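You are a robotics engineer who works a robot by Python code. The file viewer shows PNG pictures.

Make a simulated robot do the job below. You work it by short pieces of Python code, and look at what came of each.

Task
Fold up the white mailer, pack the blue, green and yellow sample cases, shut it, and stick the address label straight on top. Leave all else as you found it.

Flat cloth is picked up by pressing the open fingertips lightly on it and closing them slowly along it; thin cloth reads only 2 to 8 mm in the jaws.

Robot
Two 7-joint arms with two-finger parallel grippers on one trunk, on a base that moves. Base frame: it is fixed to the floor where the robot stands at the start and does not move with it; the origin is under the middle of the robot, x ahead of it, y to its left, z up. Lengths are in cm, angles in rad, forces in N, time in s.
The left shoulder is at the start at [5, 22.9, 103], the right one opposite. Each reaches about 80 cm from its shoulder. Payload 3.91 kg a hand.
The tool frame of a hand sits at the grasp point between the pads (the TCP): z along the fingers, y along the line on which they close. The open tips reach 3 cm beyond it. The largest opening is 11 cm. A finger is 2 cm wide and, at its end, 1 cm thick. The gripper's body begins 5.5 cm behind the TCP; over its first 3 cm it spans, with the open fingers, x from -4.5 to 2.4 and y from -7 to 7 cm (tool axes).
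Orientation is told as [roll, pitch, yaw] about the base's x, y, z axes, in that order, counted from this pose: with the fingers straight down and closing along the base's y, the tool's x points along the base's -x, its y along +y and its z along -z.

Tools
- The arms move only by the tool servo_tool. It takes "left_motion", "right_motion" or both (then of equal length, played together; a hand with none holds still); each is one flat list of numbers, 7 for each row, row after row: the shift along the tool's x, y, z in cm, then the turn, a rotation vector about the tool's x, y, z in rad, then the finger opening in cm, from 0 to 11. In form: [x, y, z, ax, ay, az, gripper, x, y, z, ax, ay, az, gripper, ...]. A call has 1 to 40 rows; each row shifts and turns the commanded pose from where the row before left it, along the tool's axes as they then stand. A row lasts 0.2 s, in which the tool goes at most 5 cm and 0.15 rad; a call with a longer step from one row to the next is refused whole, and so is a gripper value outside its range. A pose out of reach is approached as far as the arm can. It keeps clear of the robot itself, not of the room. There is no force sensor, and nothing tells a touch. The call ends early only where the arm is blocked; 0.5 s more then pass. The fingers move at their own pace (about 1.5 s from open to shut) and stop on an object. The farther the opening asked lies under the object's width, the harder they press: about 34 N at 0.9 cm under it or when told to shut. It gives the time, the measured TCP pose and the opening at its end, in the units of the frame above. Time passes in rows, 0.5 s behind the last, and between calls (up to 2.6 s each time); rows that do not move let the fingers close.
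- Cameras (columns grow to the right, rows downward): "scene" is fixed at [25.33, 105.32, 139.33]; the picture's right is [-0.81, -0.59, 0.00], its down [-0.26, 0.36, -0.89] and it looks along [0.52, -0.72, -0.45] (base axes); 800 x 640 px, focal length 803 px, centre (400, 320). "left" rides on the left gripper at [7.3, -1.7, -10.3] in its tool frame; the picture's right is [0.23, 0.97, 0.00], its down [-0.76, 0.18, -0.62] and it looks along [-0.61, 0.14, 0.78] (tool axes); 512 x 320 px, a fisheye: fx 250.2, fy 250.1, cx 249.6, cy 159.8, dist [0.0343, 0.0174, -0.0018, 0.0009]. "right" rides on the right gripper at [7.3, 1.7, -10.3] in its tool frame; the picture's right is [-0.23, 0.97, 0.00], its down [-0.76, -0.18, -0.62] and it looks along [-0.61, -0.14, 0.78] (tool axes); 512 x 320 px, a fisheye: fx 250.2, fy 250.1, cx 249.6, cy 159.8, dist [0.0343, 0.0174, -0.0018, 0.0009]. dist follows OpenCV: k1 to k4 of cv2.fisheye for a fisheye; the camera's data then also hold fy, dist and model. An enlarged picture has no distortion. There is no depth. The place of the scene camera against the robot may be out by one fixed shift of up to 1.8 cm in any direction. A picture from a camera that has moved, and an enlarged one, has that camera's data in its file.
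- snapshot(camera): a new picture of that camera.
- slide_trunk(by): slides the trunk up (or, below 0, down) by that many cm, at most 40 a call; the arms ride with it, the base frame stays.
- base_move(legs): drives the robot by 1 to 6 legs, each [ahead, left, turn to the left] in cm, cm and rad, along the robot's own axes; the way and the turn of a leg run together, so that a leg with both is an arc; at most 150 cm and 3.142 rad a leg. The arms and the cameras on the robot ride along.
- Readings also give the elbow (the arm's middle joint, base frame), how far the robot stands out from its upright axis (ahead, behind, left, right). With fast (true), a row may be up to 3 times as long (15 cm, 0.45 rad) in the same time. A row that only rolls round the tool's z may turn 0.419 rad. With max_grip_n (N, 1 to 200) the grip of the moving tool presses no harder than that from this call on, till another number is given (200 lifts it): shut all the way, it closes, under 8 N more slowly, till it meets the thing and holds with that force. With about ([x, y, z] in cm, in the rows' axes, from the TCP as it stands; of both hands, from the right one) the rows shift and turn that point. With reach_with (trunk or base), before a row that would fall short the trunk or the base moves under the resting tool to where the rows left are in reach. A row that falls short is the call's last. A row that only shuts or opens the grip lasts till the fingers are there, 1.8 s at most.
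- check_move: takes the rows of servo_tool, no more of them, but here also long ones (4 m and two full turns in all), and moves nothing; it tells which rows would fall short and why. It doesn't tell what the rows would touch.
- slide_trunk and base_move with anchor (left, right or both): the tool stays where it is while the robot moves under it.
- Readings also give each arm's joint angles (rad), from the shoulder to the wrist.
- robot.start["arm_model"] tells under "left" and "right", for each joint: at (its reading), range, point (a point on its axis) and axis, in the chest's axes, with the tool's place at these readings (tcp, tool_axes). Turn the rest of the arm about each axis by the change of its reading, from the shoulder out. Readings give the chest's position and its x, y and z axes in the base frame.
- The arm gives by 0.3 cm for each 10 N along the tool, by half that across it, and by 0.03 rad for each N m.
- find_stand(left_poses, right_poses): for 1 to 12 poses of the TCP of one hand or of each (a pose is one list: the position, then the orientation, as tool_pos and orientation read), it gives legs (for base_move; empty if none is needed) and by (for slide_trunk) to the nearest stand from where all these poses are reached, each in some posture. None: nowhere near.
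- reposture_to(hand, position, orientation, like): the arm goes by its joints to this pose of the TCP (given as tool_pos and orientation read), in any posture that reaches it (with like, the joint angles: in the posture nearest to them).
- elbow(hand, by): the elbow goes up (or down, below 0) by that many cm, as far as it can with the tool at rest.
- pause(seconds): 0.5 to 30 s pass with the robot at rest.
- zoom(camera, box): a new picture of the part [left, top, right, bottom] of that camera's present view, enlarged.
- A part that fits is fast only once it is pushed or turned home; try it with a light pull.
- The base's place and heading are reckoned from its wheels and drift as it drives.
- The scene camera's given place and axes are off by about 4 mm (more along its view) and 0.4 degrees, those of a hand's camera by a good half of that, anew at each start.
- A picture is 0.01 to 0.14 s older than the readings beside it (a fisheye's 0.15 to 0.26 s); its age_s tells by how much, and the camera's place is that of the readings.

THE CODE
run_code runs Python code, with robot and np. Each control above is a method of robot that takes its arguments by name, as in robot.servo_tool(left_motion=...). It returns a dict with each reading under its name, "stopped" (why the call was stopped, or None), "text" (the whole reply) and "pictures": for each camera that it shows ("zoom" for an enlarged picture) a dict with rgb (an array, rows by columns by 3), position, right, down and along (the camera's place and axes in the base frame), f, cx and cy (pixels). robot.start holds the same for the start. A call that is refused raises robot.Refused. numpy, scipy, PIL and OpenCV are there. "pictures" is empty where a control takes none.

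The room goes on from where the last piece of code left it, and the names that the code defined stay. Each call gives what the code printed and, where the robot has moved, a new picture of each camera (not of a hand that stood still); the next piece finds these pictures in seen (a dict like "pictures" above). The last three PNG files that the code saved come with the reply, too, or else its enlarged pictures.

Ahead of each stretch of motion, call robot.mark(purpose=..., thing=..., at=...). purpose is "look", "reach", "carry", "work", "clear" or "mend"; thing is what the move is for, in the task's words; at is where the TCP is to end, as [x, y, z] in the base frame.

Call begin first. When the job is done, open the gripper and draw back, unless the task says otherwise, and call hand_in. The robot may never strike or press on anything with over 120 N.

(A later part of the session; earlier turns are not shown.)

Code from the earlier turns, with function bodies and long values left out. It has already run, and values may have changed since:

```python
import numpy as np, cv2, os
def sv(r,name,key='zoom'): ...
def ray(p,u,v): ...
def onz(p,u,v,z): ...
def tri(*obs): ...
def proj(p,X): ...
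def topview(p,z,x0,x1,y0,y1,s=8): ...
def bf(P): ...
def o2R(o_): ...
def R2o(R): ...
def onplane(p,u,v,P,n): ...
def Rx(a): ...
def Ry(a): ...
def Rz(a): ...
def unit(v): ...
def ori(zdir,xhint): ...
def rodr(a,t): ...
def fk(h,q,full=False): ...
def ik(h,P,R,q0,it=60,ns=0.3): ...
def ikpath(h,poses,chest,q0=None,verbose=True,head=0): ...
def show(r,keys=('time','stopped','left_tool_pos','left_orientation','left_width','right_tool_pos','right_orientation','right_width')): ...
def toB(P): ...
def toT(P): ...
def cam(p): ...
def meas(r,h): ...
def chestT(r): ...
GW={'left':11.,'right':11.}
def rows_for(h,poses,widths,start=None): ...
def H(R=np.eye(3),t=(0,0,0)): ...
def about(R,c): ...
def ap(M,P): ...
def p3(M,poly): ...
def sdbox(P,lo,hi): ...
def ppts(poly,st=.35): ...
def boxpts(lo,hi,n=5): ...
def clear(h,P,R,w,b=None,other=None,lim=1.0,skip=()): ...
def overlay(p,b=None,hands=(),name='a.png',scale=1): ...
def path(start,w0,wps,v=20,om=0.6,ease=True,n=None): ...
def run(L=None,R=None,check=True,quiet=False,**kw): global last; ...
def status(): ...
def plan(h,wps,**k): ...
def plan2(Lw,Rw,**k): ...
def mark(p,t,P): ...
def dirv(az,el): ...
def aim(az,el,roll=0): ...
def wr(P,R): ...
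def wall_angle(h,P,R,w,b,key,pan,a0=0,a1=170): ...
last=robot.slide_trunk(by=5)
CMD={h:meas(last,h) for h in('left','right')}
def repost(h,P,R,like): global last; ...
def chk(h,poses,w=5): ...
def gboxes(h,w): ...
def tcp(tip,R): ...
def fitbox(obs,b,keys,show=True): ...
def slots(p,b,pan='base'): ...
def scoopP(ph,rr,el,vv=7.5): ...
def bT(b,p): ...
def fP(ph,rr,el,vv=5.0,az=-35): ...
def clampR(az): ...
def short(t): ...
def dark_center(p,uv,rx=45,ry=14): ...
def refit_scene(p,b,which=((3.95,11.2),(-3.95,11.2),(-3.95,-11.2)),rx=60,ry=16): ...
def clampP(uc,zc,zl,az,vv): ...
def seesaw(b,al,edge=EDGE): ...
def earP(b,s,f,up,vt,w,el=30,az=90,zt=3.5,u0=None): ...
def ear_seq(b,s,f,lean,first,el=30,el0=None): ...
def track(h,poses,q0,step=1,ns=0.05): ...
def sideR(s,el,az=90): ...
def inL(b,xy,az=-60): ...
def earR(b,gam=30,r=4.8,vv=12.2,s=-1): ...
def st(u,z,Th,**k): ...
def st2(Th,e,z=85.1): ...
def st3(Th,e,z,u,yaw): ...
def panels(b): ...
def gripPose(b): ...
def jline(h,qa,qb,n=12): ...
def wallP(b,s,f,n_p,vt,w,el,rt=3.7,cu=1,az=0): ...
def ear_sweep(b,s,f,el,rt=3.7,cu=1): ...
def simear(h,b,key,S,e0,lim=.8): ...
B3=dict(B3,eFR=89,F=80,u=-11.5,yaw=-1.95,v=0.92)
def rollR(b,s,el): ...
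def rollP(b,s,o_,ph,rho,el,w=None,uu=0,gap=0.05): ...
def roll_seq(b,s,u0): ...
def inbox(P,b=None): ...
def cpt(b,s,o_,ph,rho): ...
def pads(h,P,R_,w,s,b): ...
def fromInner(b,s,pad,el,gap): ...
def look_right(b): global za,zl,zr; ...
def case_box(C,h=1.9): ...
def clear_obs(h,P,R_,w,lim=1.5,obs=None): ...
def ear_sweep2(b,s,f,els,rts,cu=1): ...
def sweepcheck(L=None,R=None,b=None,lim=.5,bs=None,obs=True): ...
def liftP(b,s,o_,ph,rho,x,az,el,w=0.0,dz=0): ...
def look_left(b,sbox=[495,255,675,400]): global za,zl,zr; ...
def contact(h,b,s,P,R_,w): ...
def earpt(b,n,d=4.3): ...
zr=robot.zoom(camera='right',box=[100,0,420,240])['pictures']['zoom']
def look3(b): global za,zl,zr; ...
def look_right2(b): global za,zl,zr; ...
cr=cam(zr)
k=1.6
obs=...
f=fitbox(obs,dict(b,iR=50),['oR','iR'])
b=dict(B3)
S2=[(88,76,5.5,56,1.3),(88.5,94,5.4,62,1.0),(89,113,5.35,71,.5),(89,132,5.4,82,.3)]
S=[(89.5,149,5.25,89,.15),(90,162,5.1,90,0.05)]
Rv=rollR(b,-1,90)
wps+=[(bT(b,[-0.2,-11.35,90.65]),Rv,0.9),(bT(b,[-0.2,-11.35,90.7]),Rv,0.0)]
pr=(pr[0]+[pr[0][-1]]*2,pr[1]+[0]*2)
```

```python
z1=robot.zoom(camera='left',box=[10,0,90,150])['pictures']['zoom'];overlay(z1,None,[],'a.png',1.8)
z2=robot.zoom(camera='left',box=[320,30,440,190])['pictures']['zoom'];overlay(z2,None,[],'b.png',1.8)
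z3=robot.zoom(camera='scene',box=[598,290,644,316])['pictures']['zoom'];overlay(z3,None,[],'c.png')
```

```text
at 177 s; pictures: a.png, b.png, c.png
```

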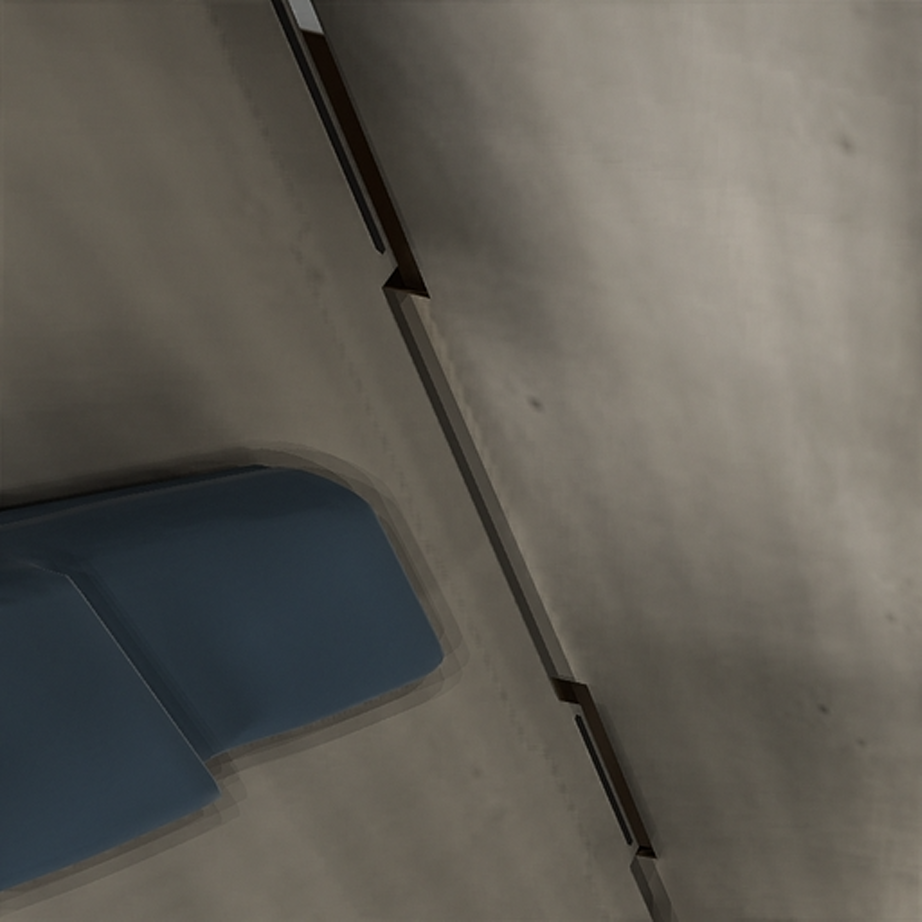

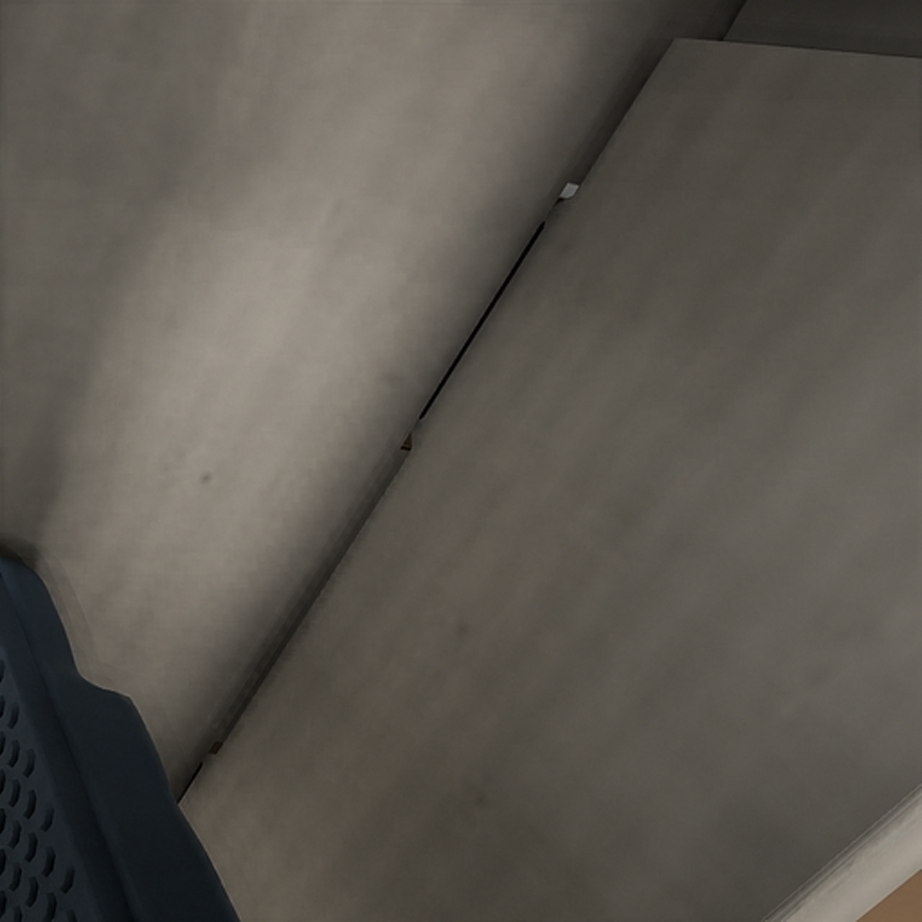

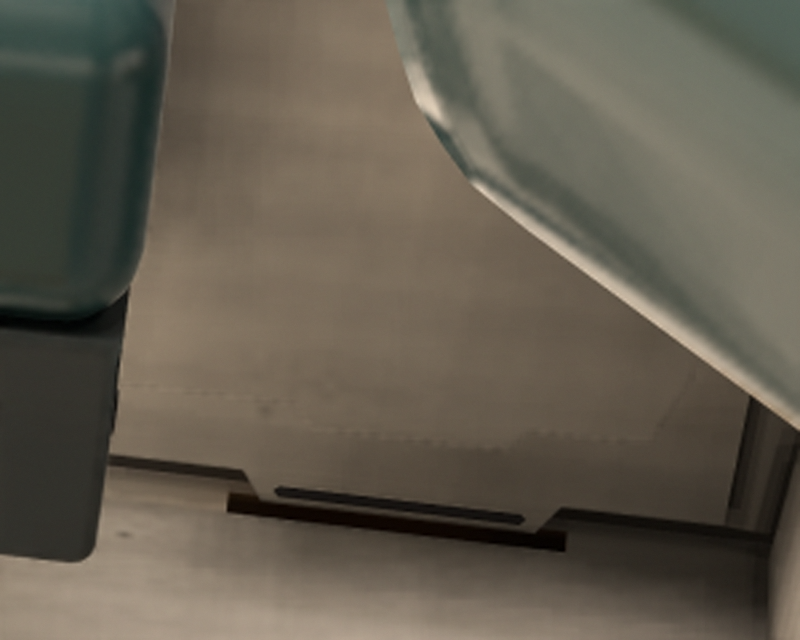

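```python
Pd=bT(b,[-0.2,-11.35,89.3])
mark('work','mailer right side wall',Pd)
pr=plan('right',[(Pd,Rv,0)],n=4,ease=False);pr=(pr[0]+[pr[0][-1]],pr[1]+[0])
r=run(R=pr,max_grip_n=20);print([l for l in r['text'].split('\n') if not l.startswith(('left','right','chest','robot','stands','trunk'))])
z1=robot.zoom(camera='left',box=[10,0,90,150])['pictures']['zoom'];overlay(z1,None,[],'a.png',1.8)
z3=robot.zoom(camera='scene',box=[598,290,644,316])['pictures']['zoom'];overlay(z3,None,[],'c.png')
```

```text
left T [-10.28   3.84  88.38] dev [0.22 0.06 0.73] [-0.0, -0.005, -0.001] w 5.93 q [1.176, 0.356, -1.428, 1.655, 1.201, -1.599, 1.237]
right T [-12.09 -10.35  90.41] dev [0.1  0.17 1.11] [-0.003, -0.011, 0.001] w 0.87 q [1.248, 0.581, -1.468, 1.861, -1.859, 1.576, -1.848]
t 178.0 chest (array([-53.92,   0.24, 118.19]), np.float64(-0.255716446489469))
['time: 178.0']
at 178 s; pictures: scene, right, a.png, c.png
```

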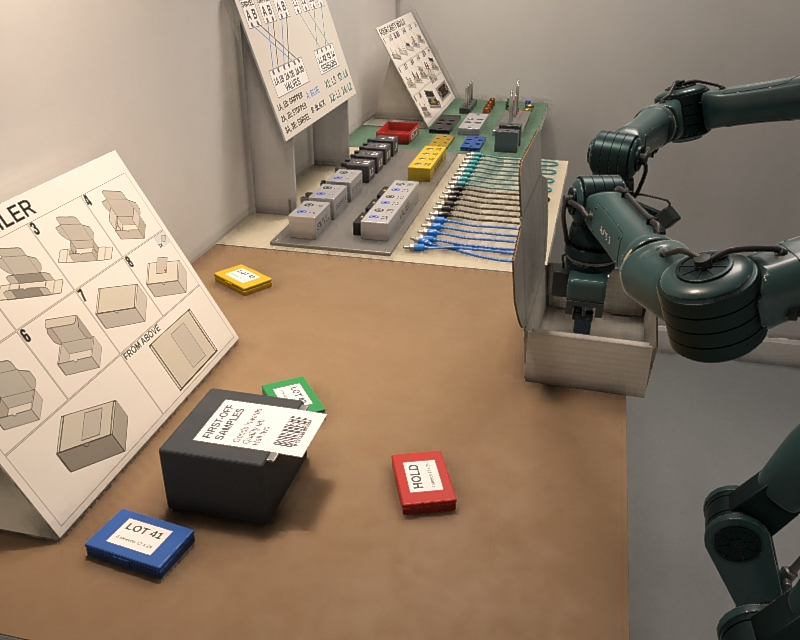

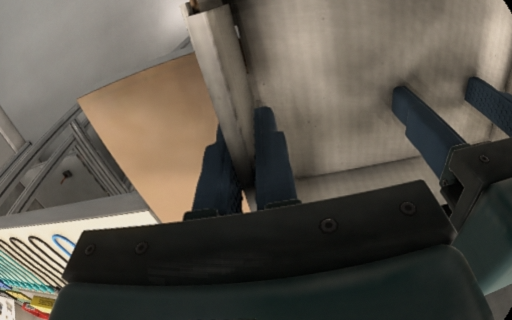

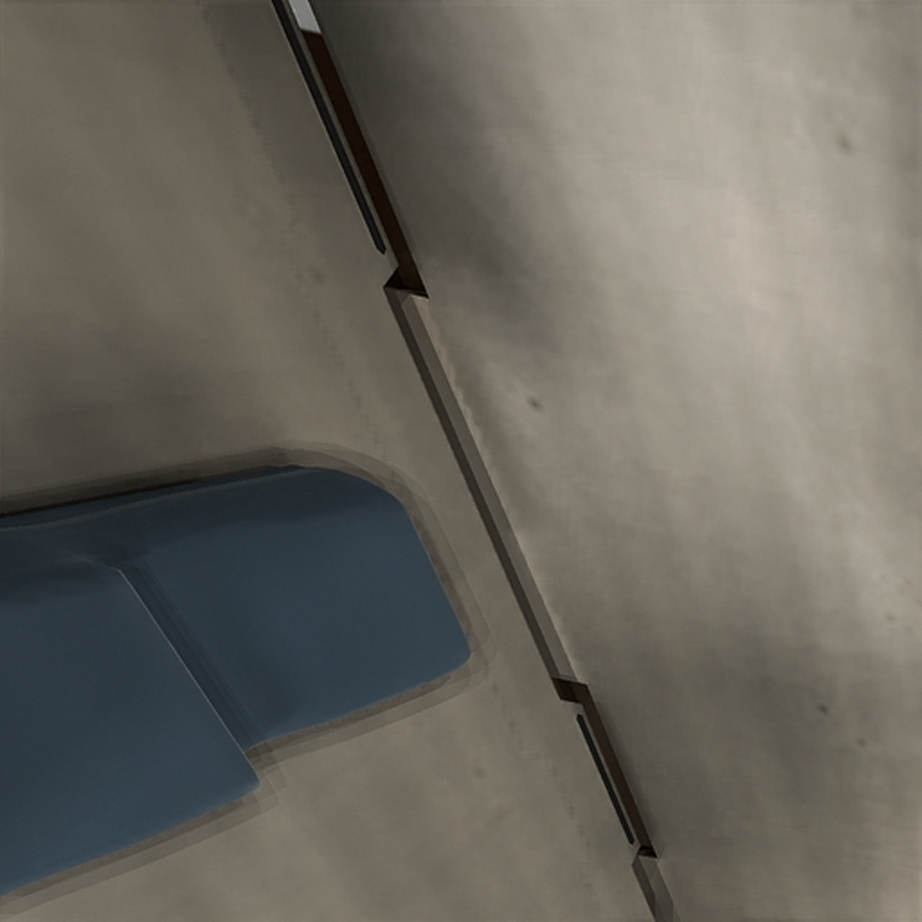

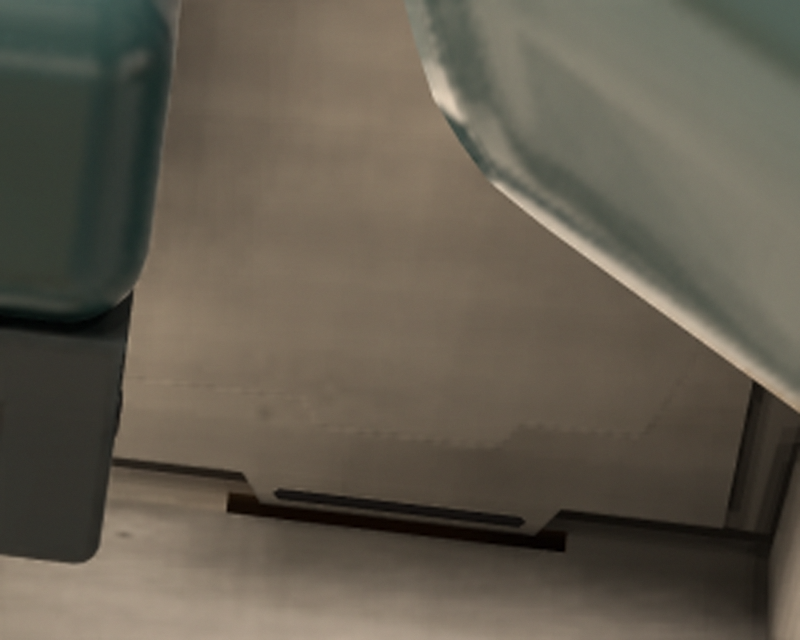

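```python
mark('work','mailer right side wall',Pd)
r=run(R=([(Pd,Rv)]*3,[0.5,0.5,0.9]))
z1=robot.zoom(camera='left',box=[10,0,90,150])['pictures']['zoom'];overlay(z1,None,[],'a.png',1.8)
z3=robot.zoom(camera='scene',box=[598,290,644,316])['pictures']['zoom'];overlay(z3,None,[],'c.png')
```

```text
left T [-10.26   3.84  88.38] dev [0.24 0.05 0.73] [0.002, -0.002, 0.001] w 5.93 q [1.176, 0.358, -1.426, 1.656, 1.204, -1.602, 1.239]
right T [-12.19 -10.41  89.34] dev [-0.    0.11  0.04] [-0.003, 0.004, -0.0] w 0.88 q [1.23, 0.579, -1.478, 1.85, -1.868, 1.559, -1.854]
t 179.7 chest (array([-53.67,   0.3 , 118.17]), np.float64(-0.255716446489469))
at 180 s; pictures: scene, right, a.png, c.png
```

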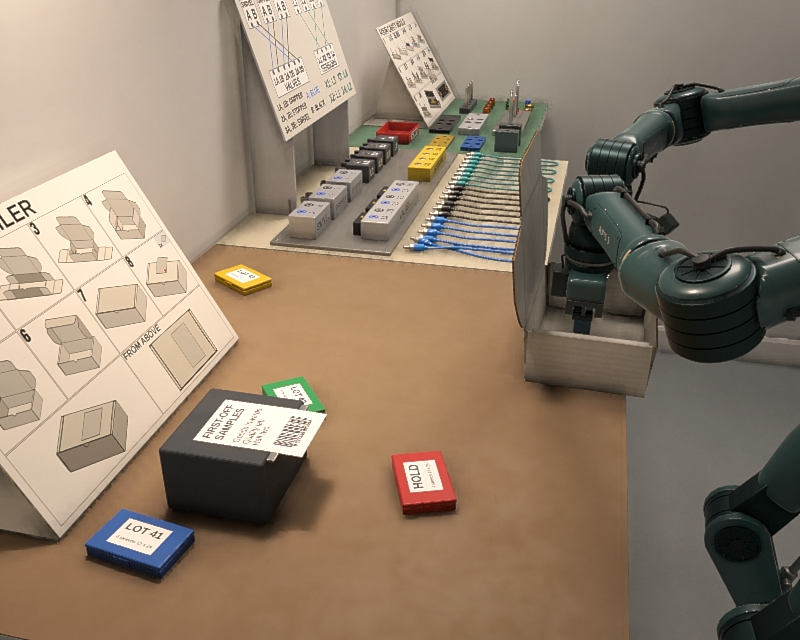

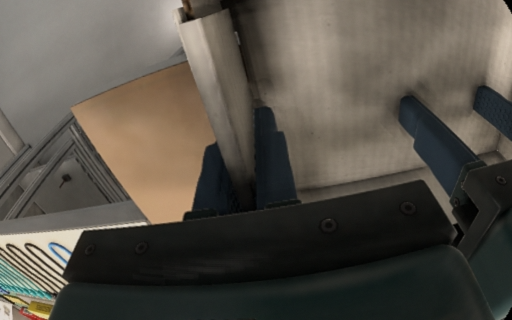

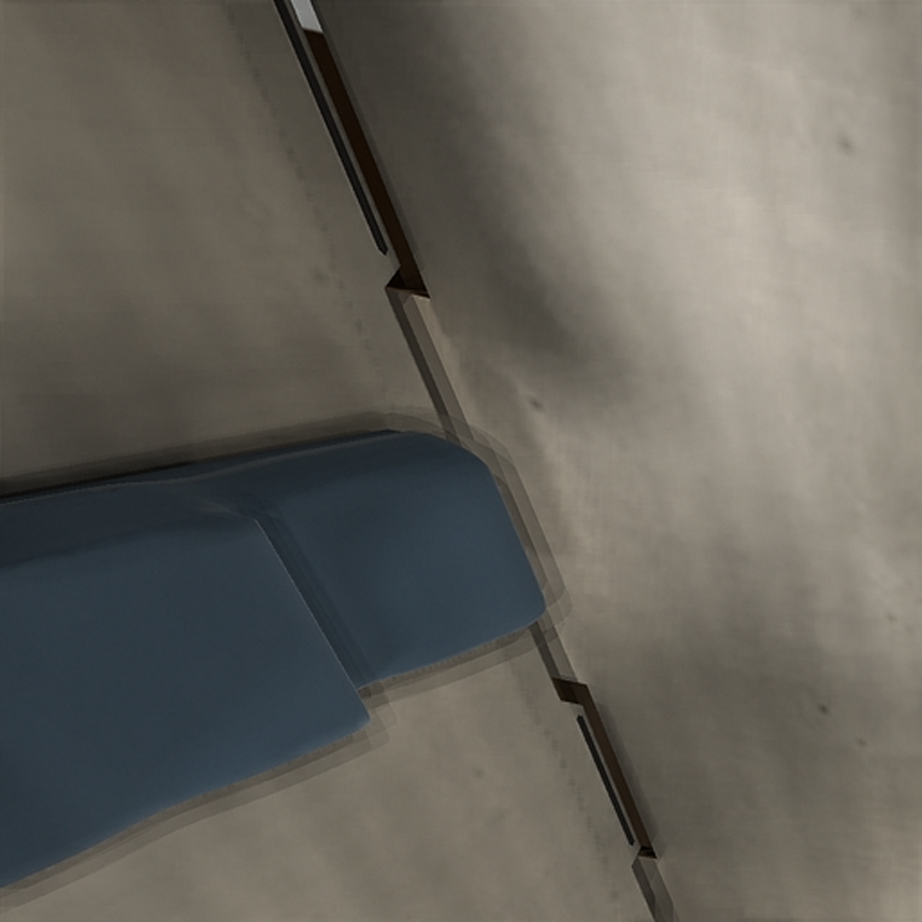

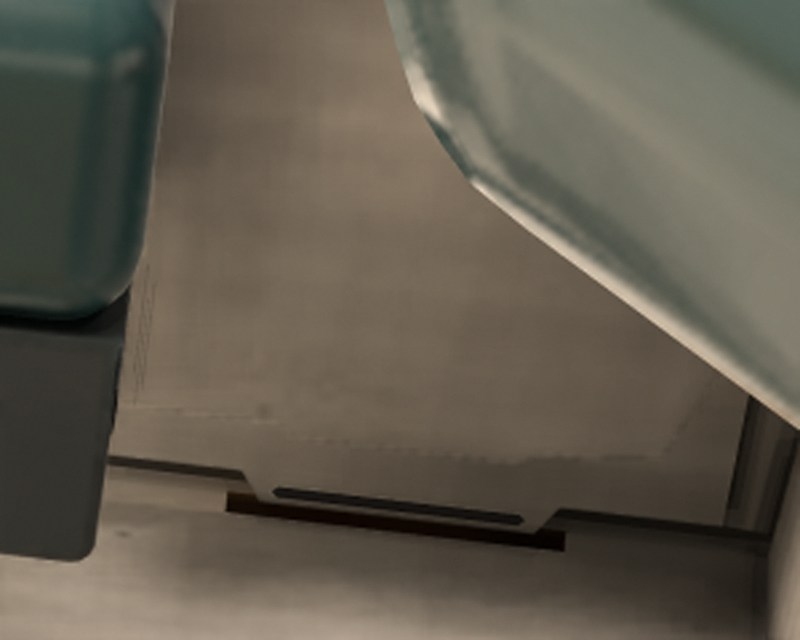

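```python
r=run(R=([(Pd,Rv)]*2,[1.4,1.4]))
z1=robot.zoom(camera='left',box=[10,0,90,150])['pictures']['zoom'];overlay(z1,None,[],'a.png',1.8)
z3=robot.zoom(camera='scene',box=[598,290,644,316])['pictures']['zoom'];overlay(z3,None,[],'c.png')
```

```text
left T [-10.26   3.84  88.38] dev [0.24 0.05 0.73] [0.002, -0.002, 0.001] w 5.93 q [1.176, 0.356, -1.426, 1.656, 1.203, -1.6, 1.239]
right T [-12.15 -10.37  89.43] dev [0.04 0.14 0.13] [-0.001, 0.002, -0.0] w 1.39 q [1.23, 0.581, -1.478, 1.847, -1.868, 1.557, -1.857]
t 181.4 chest (array([-53.67,   0.31, 118.17]), np.float64(-0.255716446489469))
at 181 s; pictures: scene, right, a.png, c.png
```

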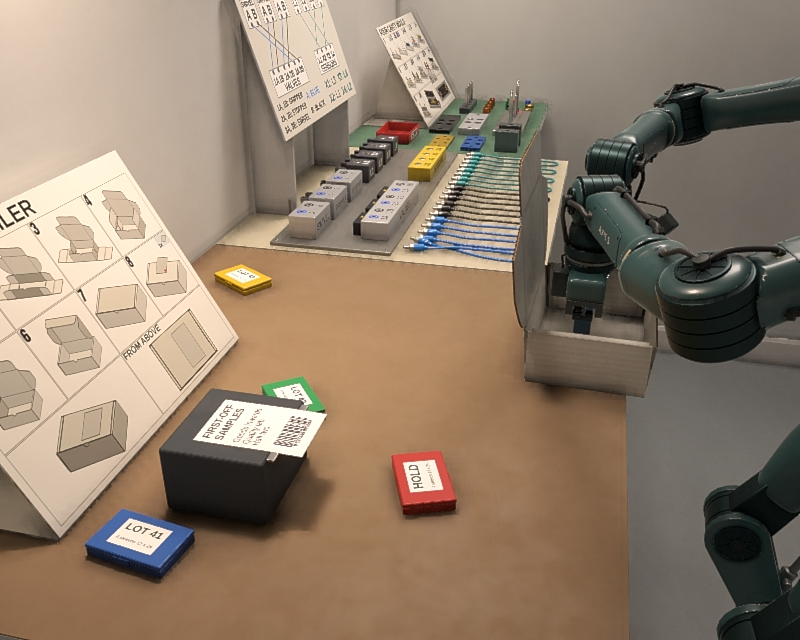

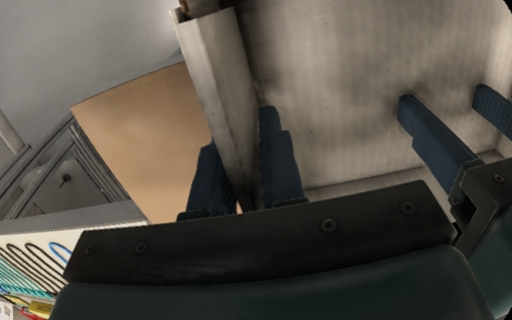

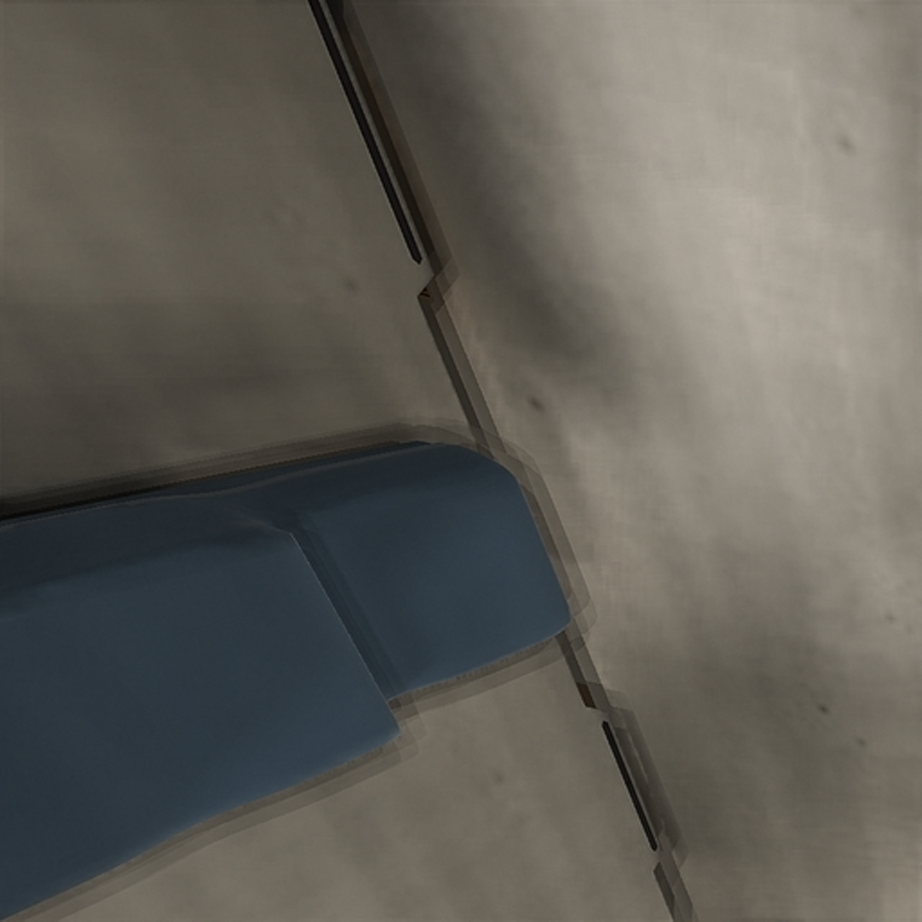

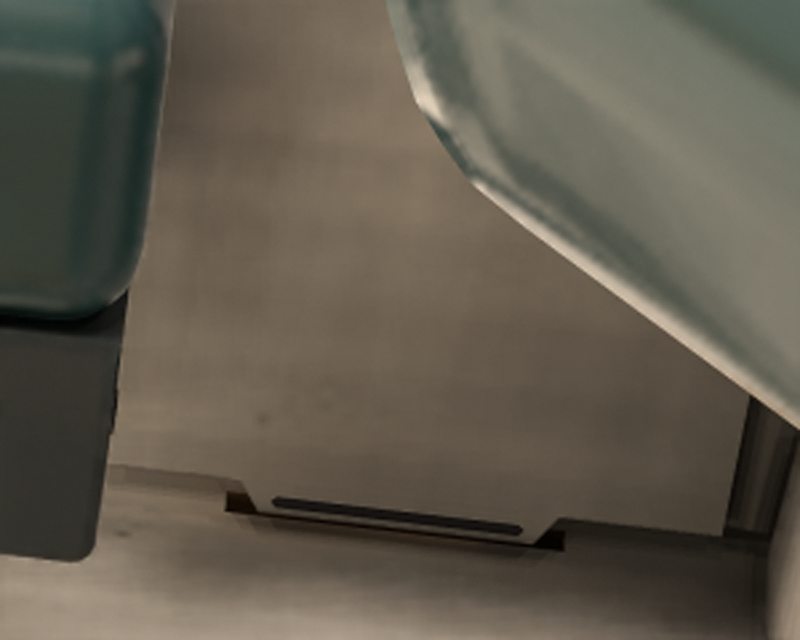

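```python
Pd2=bT(b,[-0.2,-11.3,88.6])
mark('work','mailer right side wall',Pd2)
pr=plan('right',[(Pd2,Rv,1.05)],n=3,ease=False)
r=run(R=([(Pd,Rv)]+pr[0],[1.05]*4))
z1=robot.zoom(camera='left',box=[10,0,90,150])['pictures']['zoom'];overlay(z1,None,[],'a.png',1.8)
z3=robot.zoom(camera='scene',box=[598,290,644,316])['pictures']['zoom'];overlay(z3,None,[],'c.png')
```

```text
left T [-10.26   3.83  88.38] dev [0.23 0.04 0.73] [0.002, -0.002, 0.001] w 5.93 q [1.176, 0.356, -1.426, 1.656, 1.203, -1.6, 1.239]
right T [-12.12 -10.4   88.81] dev [0.07 0.07 0.21] [0.003, -0.001, -0.001] w 1.06 q [1.22, 0.583, -1.482, 1.845, -1.878, 1.545, -1.859]
t 182.5 chest (array([-53.67,   0.32, 118.17]), np.float64(-0.255716446489469))
at 183 s; pictures: scene, right, a.png, c.png
```

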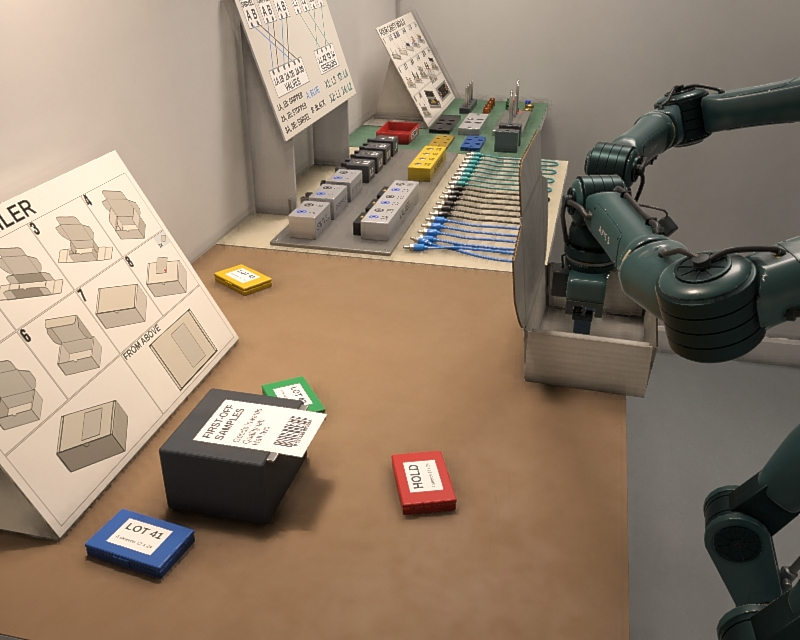

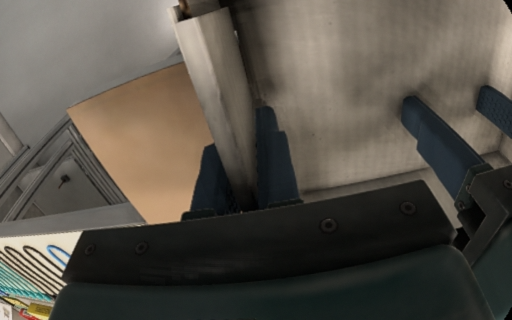

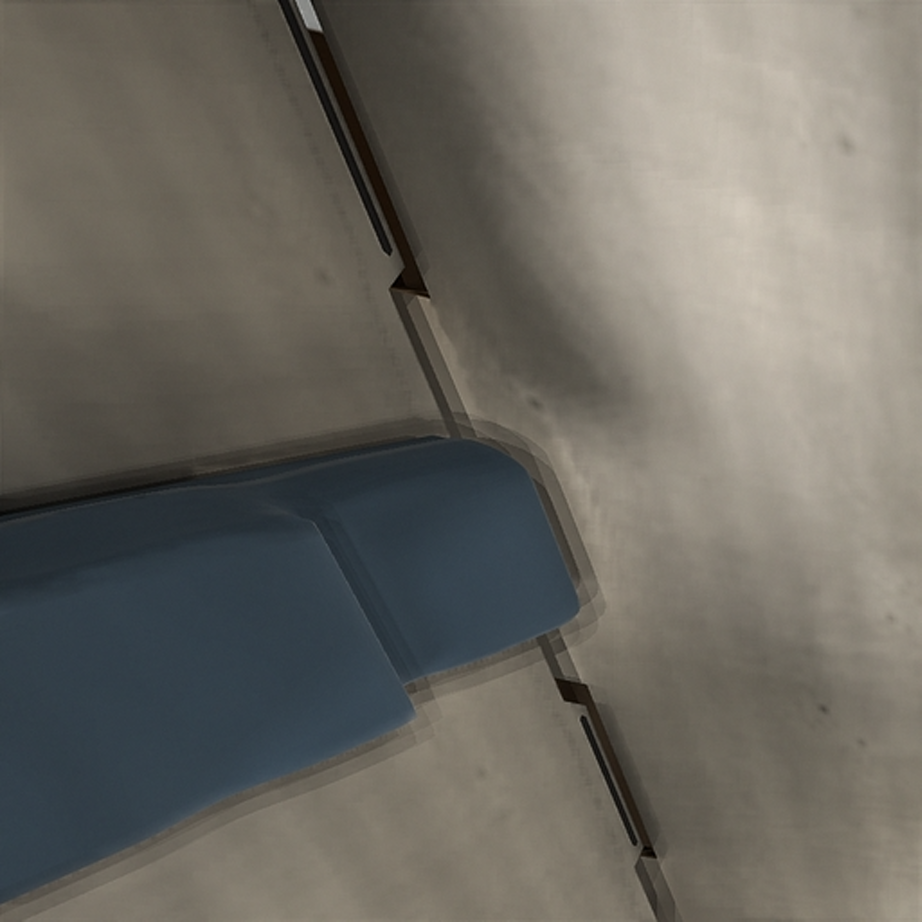

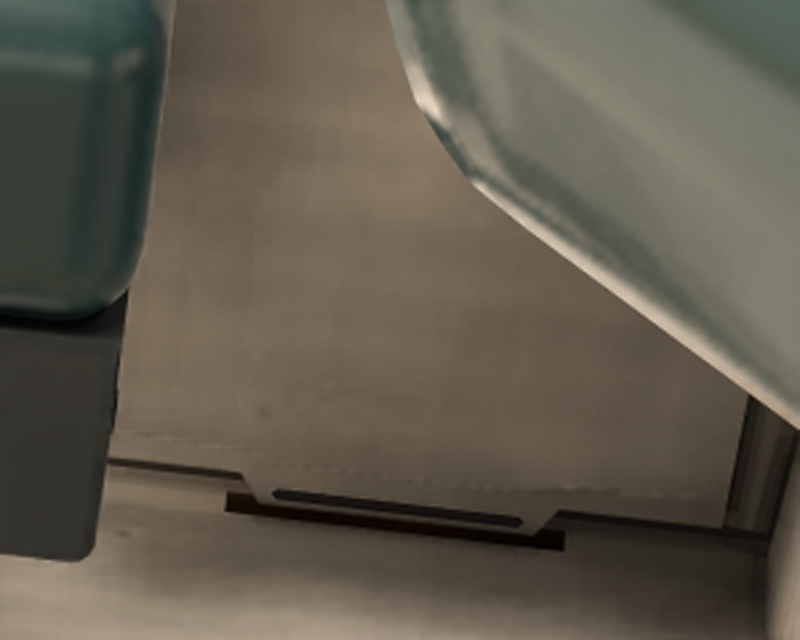

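```python
z1=robot.zoom(camera='left',box=[20,10,60,50])['pictures']['zoom'];overlay(z1,None,[],'a.png',1.8)
z3=robot.zoom(camera='scene',box=[607,303,623,315.8])['pictures']['zoom'];overlay(z3,None,[],'c.png')
z2=robot.zoom(camera='right',box=[160,0,270,110])['pictures']['zoom'];overlay(z2,None,[],'b.png',1.8)
for z in (z1,z3): c=cam(z);print(c['position'],c['along'],c['f'],z['rgb'].shape)
```

```text
[-17.67   2.37  98.59] [ 0.61  0.12 -0.78] 1166.8 (512, 512, 3)
[ -9.06 103.69 139.43] [ 0.21 -0.87 -0.45] 12845.4 (640, 800, 3)
at 183 s; pictures: a.png, c.png, b.png
```

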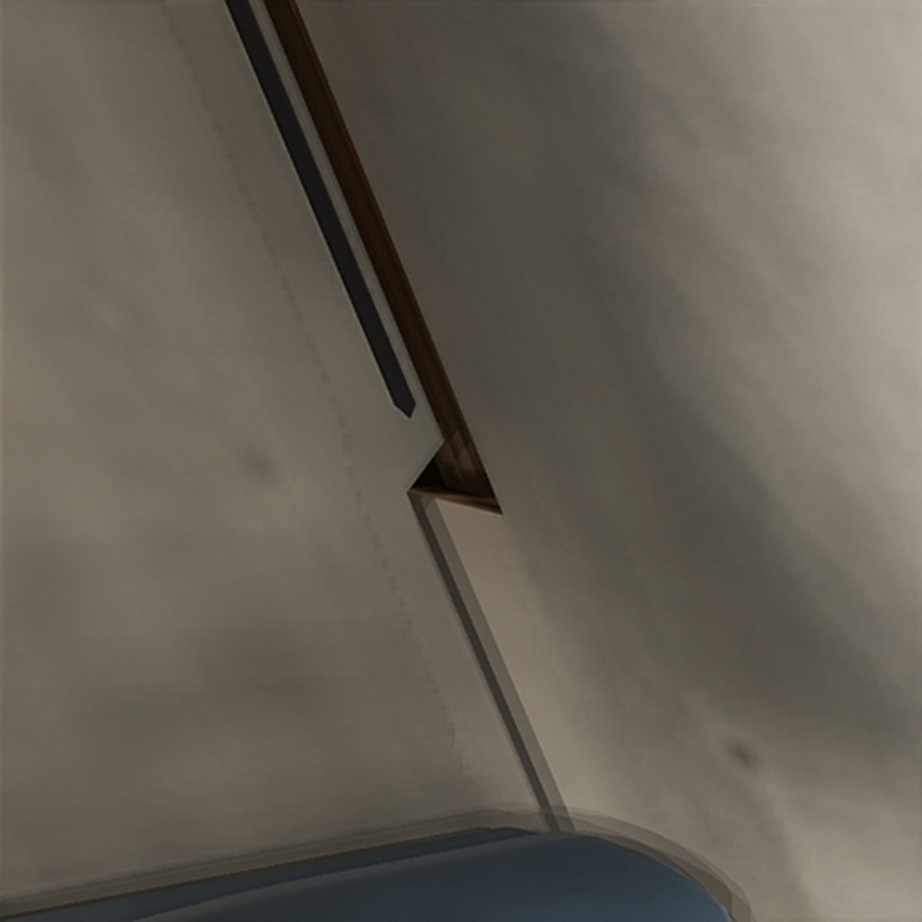

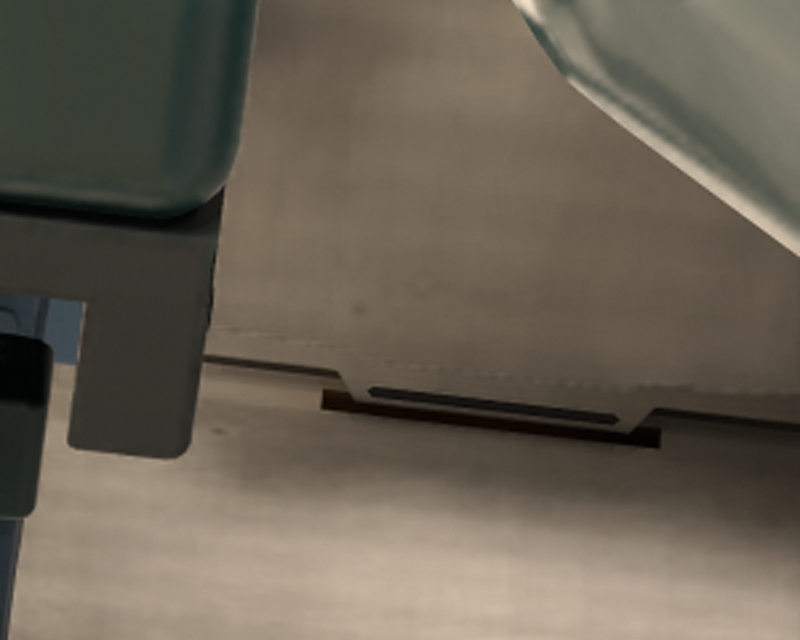

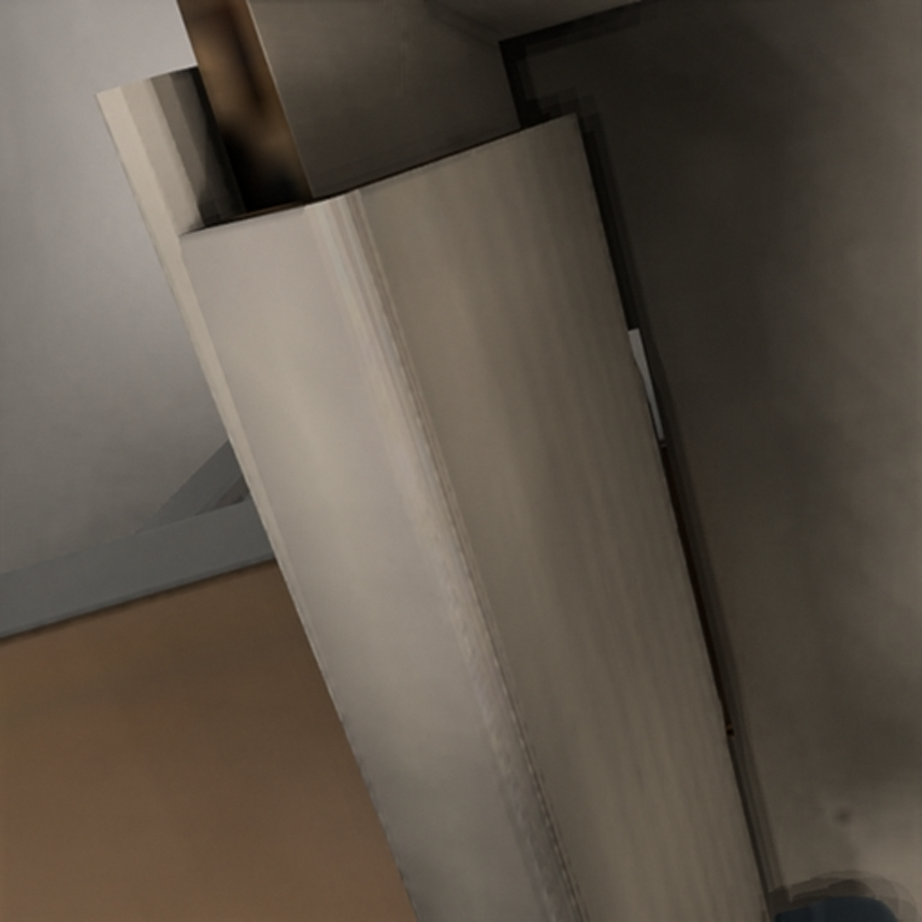

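```python
b=dict(B3,oR=90,iR=180,eFR=90,eBR=90)
def palmP(b,s,th,x,ztip,w):
    R_=Rz(b['yaw'])@ori(dirv(0,90-th),[-1,0,0]);return tcp(bT(b,[x,s*11.3,ztip]),R_),R_,w
W=[palmP(b,-1,15,1.5,86.5,1.05),palmP(b,-1,32,3.4,87.3,1.05),palmP(b,-1,32,3.4,86.55,1.0)]
for P,R_,w in W: print(np.round(P,1),np.round(inbox(P+R_@[2.4,0,-5.5],b),2),[c for c in clear('right',P,R_,w,b,other=('left',*CMD['left'],GW['left']),lim=1.2) if not c[1].startswith(('tip','fin')) or c[2] in('base','TABLE')])
pr=plan('right',W,v=5,om=.5);track('right',pr[0],np.array(last['right_joint angles']),3);print(len(pr[0]),short(chk('right',pr[0],1.05)))
```

```text
[-11.3 -10.5  89.4] [ -3.02 -11.3    8.94] [(0.8, 'blk-', 'oR'), (0.8, 'blk-', 'rR'), (0.81, 'blk+', 'iR'), (0.81, 'blk+', 'rR'), (0.94, 'tip+', 'base'), (0.95, 'tip-', 'base'), (1.04, 'blk-', 'iR'), (1.08, 'blk+', 'oR')]
[-10.2 -10.5  89.8] [ -3.14 -11.3    8.09] [(0.37, 'blk-', 'oR'), (0.37, 'blk-', 'rR'), (0.38, 'blk+', 'iR'), (0.38, 'blk+', 'rR'), (0.74, 'blk-', 'iR'), (0.74, 'body', 'iR'), (0.74, 'body', 'oR'), (0.74, 'body', 'rR'), (0.78, 'blk+', 'oR')]
[-10.2 -10.5  89.1] [ -3.14 -11.3    7.34] [(-0.1, 'blk-', 'oR'), (-0.1, 'blk-', 'rR'), (-0.05, 'blk+', 'iR'), (-0.05, 'blk+', 'rR'), (-0.0, 'body', 'oR'), (0.01, 'body', 'iR'), (0.01, 'body', 'rR'), (0.54, 'body', 'eFR'), (0.55, 'blk-', 'iR'), (0.6, 'blk+', 'oR'), (0.7, 'tip+', 'base'), (0.72, 'tip-', 'base'), (0.83, 'bar+', 'oR'), (0.83, 'bar-', 'oR'), (0.84, 'bar+', 'iR'), (0.84, 'bar+', 'rR'), (0.84, 'bar-', 'iR'), (0.84, 'bar-', 'rR'), (0.85, 'blk-', 'eFR'), (0.89, 'blk+', 'eFR'), (1.0, 'tip+', 'TABLE'), (1.0, 'tip-', 'TABLE')]
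0 [ 1.24  0.59 -1.5   1.87 -1.9   1.53 -1.84] 0.00 0.00 [ 30.39 -38.55  -8.69]
3 [ 1.28  0.63 -1.58  2.   -2.14  1.47 -1.7 ] 0.00 0.00 [ 30.15 -39.45  -7.65]
6 [ 1.29  0.64 -1.69  2.11 -2.45  1.44 -1.54] 0.00 0.00 [ 30.03 -39.77  -7.35]
8 [ 1.3   0.63 -1.73  2.1  -2.49  1.42 -1.5 ] 0.00 0.00 [ 30.14 -39.64  -7.27]
9 ok
at 183 s; pictures: scene
```

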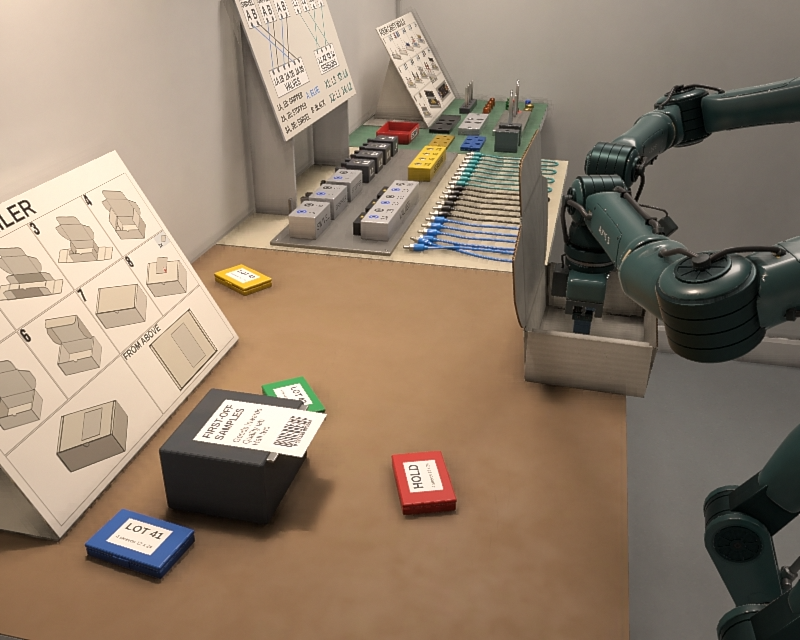

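```python
Wp=palmP(b,-1,32,3.4,85.65,1.05)
mark('work','mailer right side wall',Wp[0])
pa=plan('right',W[:2],v=5,om=.5,ease=False);pb=path(W[1][:2],1.05,[Wp],n=4,ease=False)
r=run(R=(pa[0]+pb[0],pa[1]+pb[1]))
z1=robot.zoom(camera='left',box=[10,0,90,150])['pictures']['zoom'];overlay(z1,None,[],'a.png',1.8)
z3=robot.zoom(camera='scene',box=[598,290,644,316])['pictures']['zoom'];overlay(z3,None,[],'c.png')
```

```text
left T [-10.13   3.69  88.19] dev [ 0.37 -0.1   0.54] [-0.002, -0.008, 0.004] w 5.91 q [1.176, 0.354, -1.426, 1.653, 1.197, -1.597, 1.241]
right T [-10.03 -10.48  88.98] dev [0.14 0.06 0.79] [-0.001, 0.009, -0.002] w 1.14 q [1.196, 0.634, -1.625, 2.087, -2.522, 1.466, -1.58]
t 185.0 chest (array([-53.72,   0.3 , 118.18]), np.float64(-0.255716446489469))
at 185 s; pictures: scene, right, a.png, c.png
```

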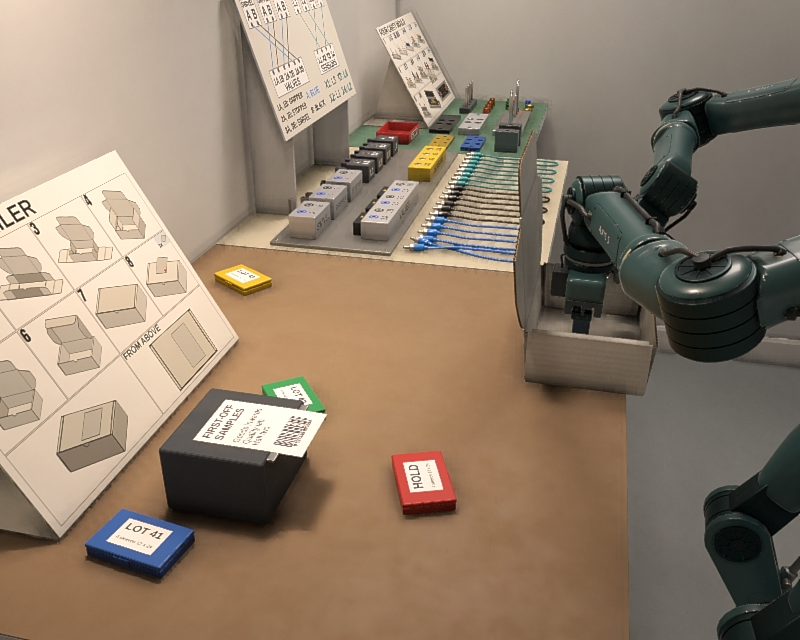

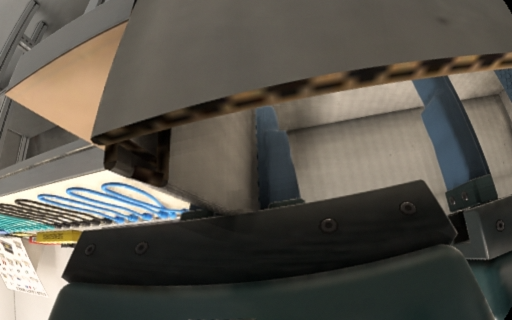

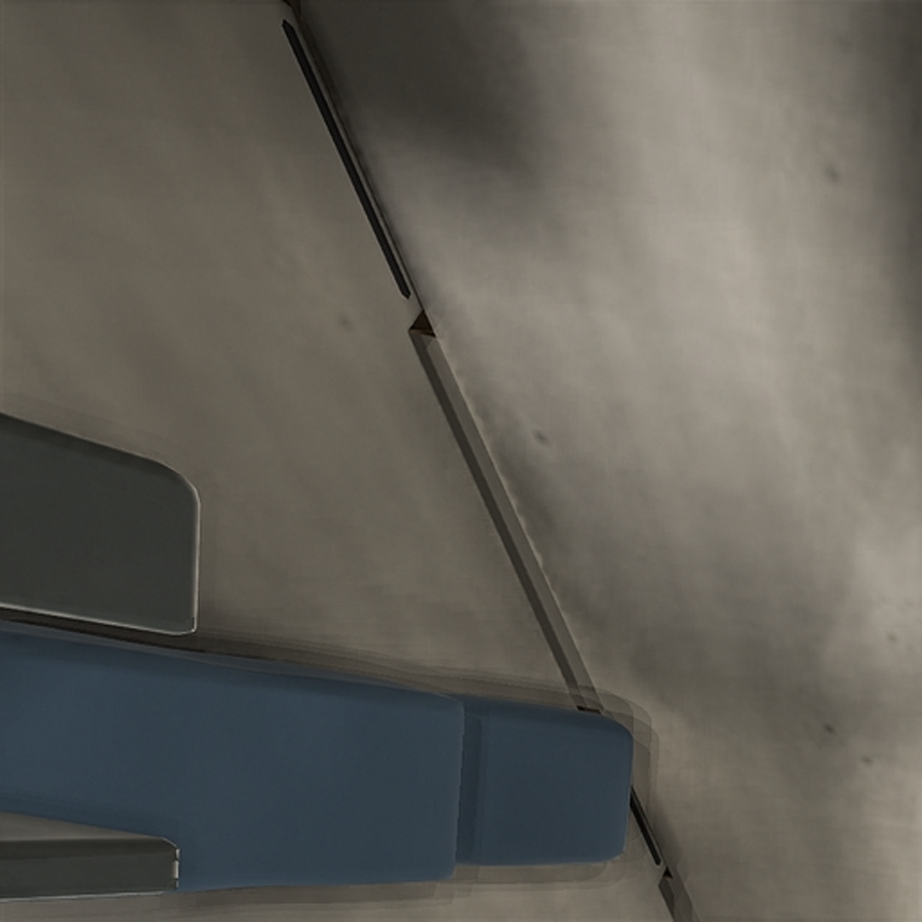

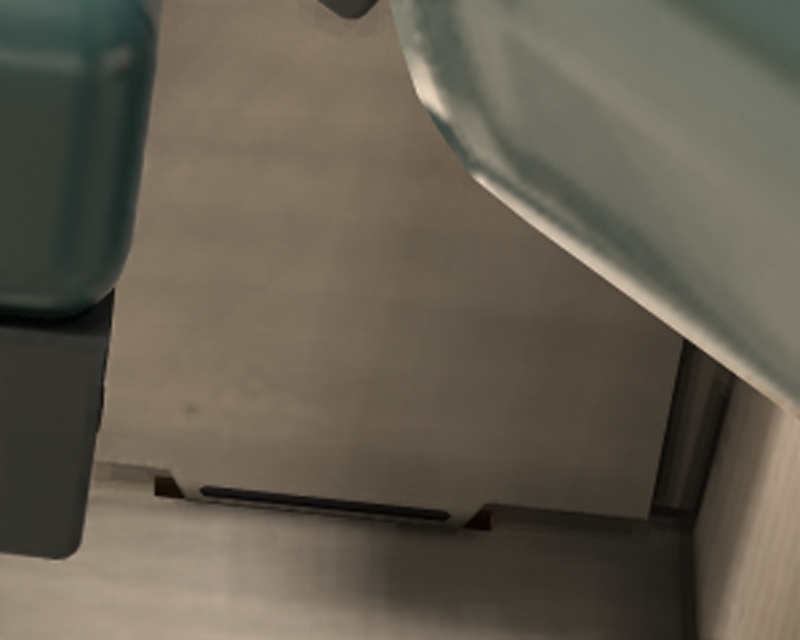

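```python
r=run(R=([Wp[:2]]*3,[0.3]*3),max_grip_n=30)
z1=robot.zoom(camera='left',box=[10,0,90,150])['pictures']['zoom'];overlay(z1,None,[],'a.png',1.8)
z3=robot.zoom(camera='scene',box=[598,290,644,316])['pictures']['zoom'];overlay(z3,None,[],'c.png')
z2=robot.zoom(camera='right',box=[80,90,280,230])['pictures']['zoom'];overlay(z2,None,[],'b.png',1.8)
```

```text
left T [-10.13   3.69  88.19] dev [ 0.37 -0.1   0.54] [-0.001, -0.008, 0.004] w 5.91 q [1.178, 0.356, -1.426, 1.653, 1.197, -1.597, 1.241]
right T [-10.04 -10.53  88.96] dev [0.13 0.   0.77] [0.004, 0.009, 0.003] w 0.91 q [1.194, 0.639, -1.623, 2.091, -2.52, 1.457, -1.583]
t 186.2 chest (array([-53.72,   0.28, 118.17]), np.float64(-0.255716446489469))
at 186 s; pictures: scene, a.png, c.png, b.png
```

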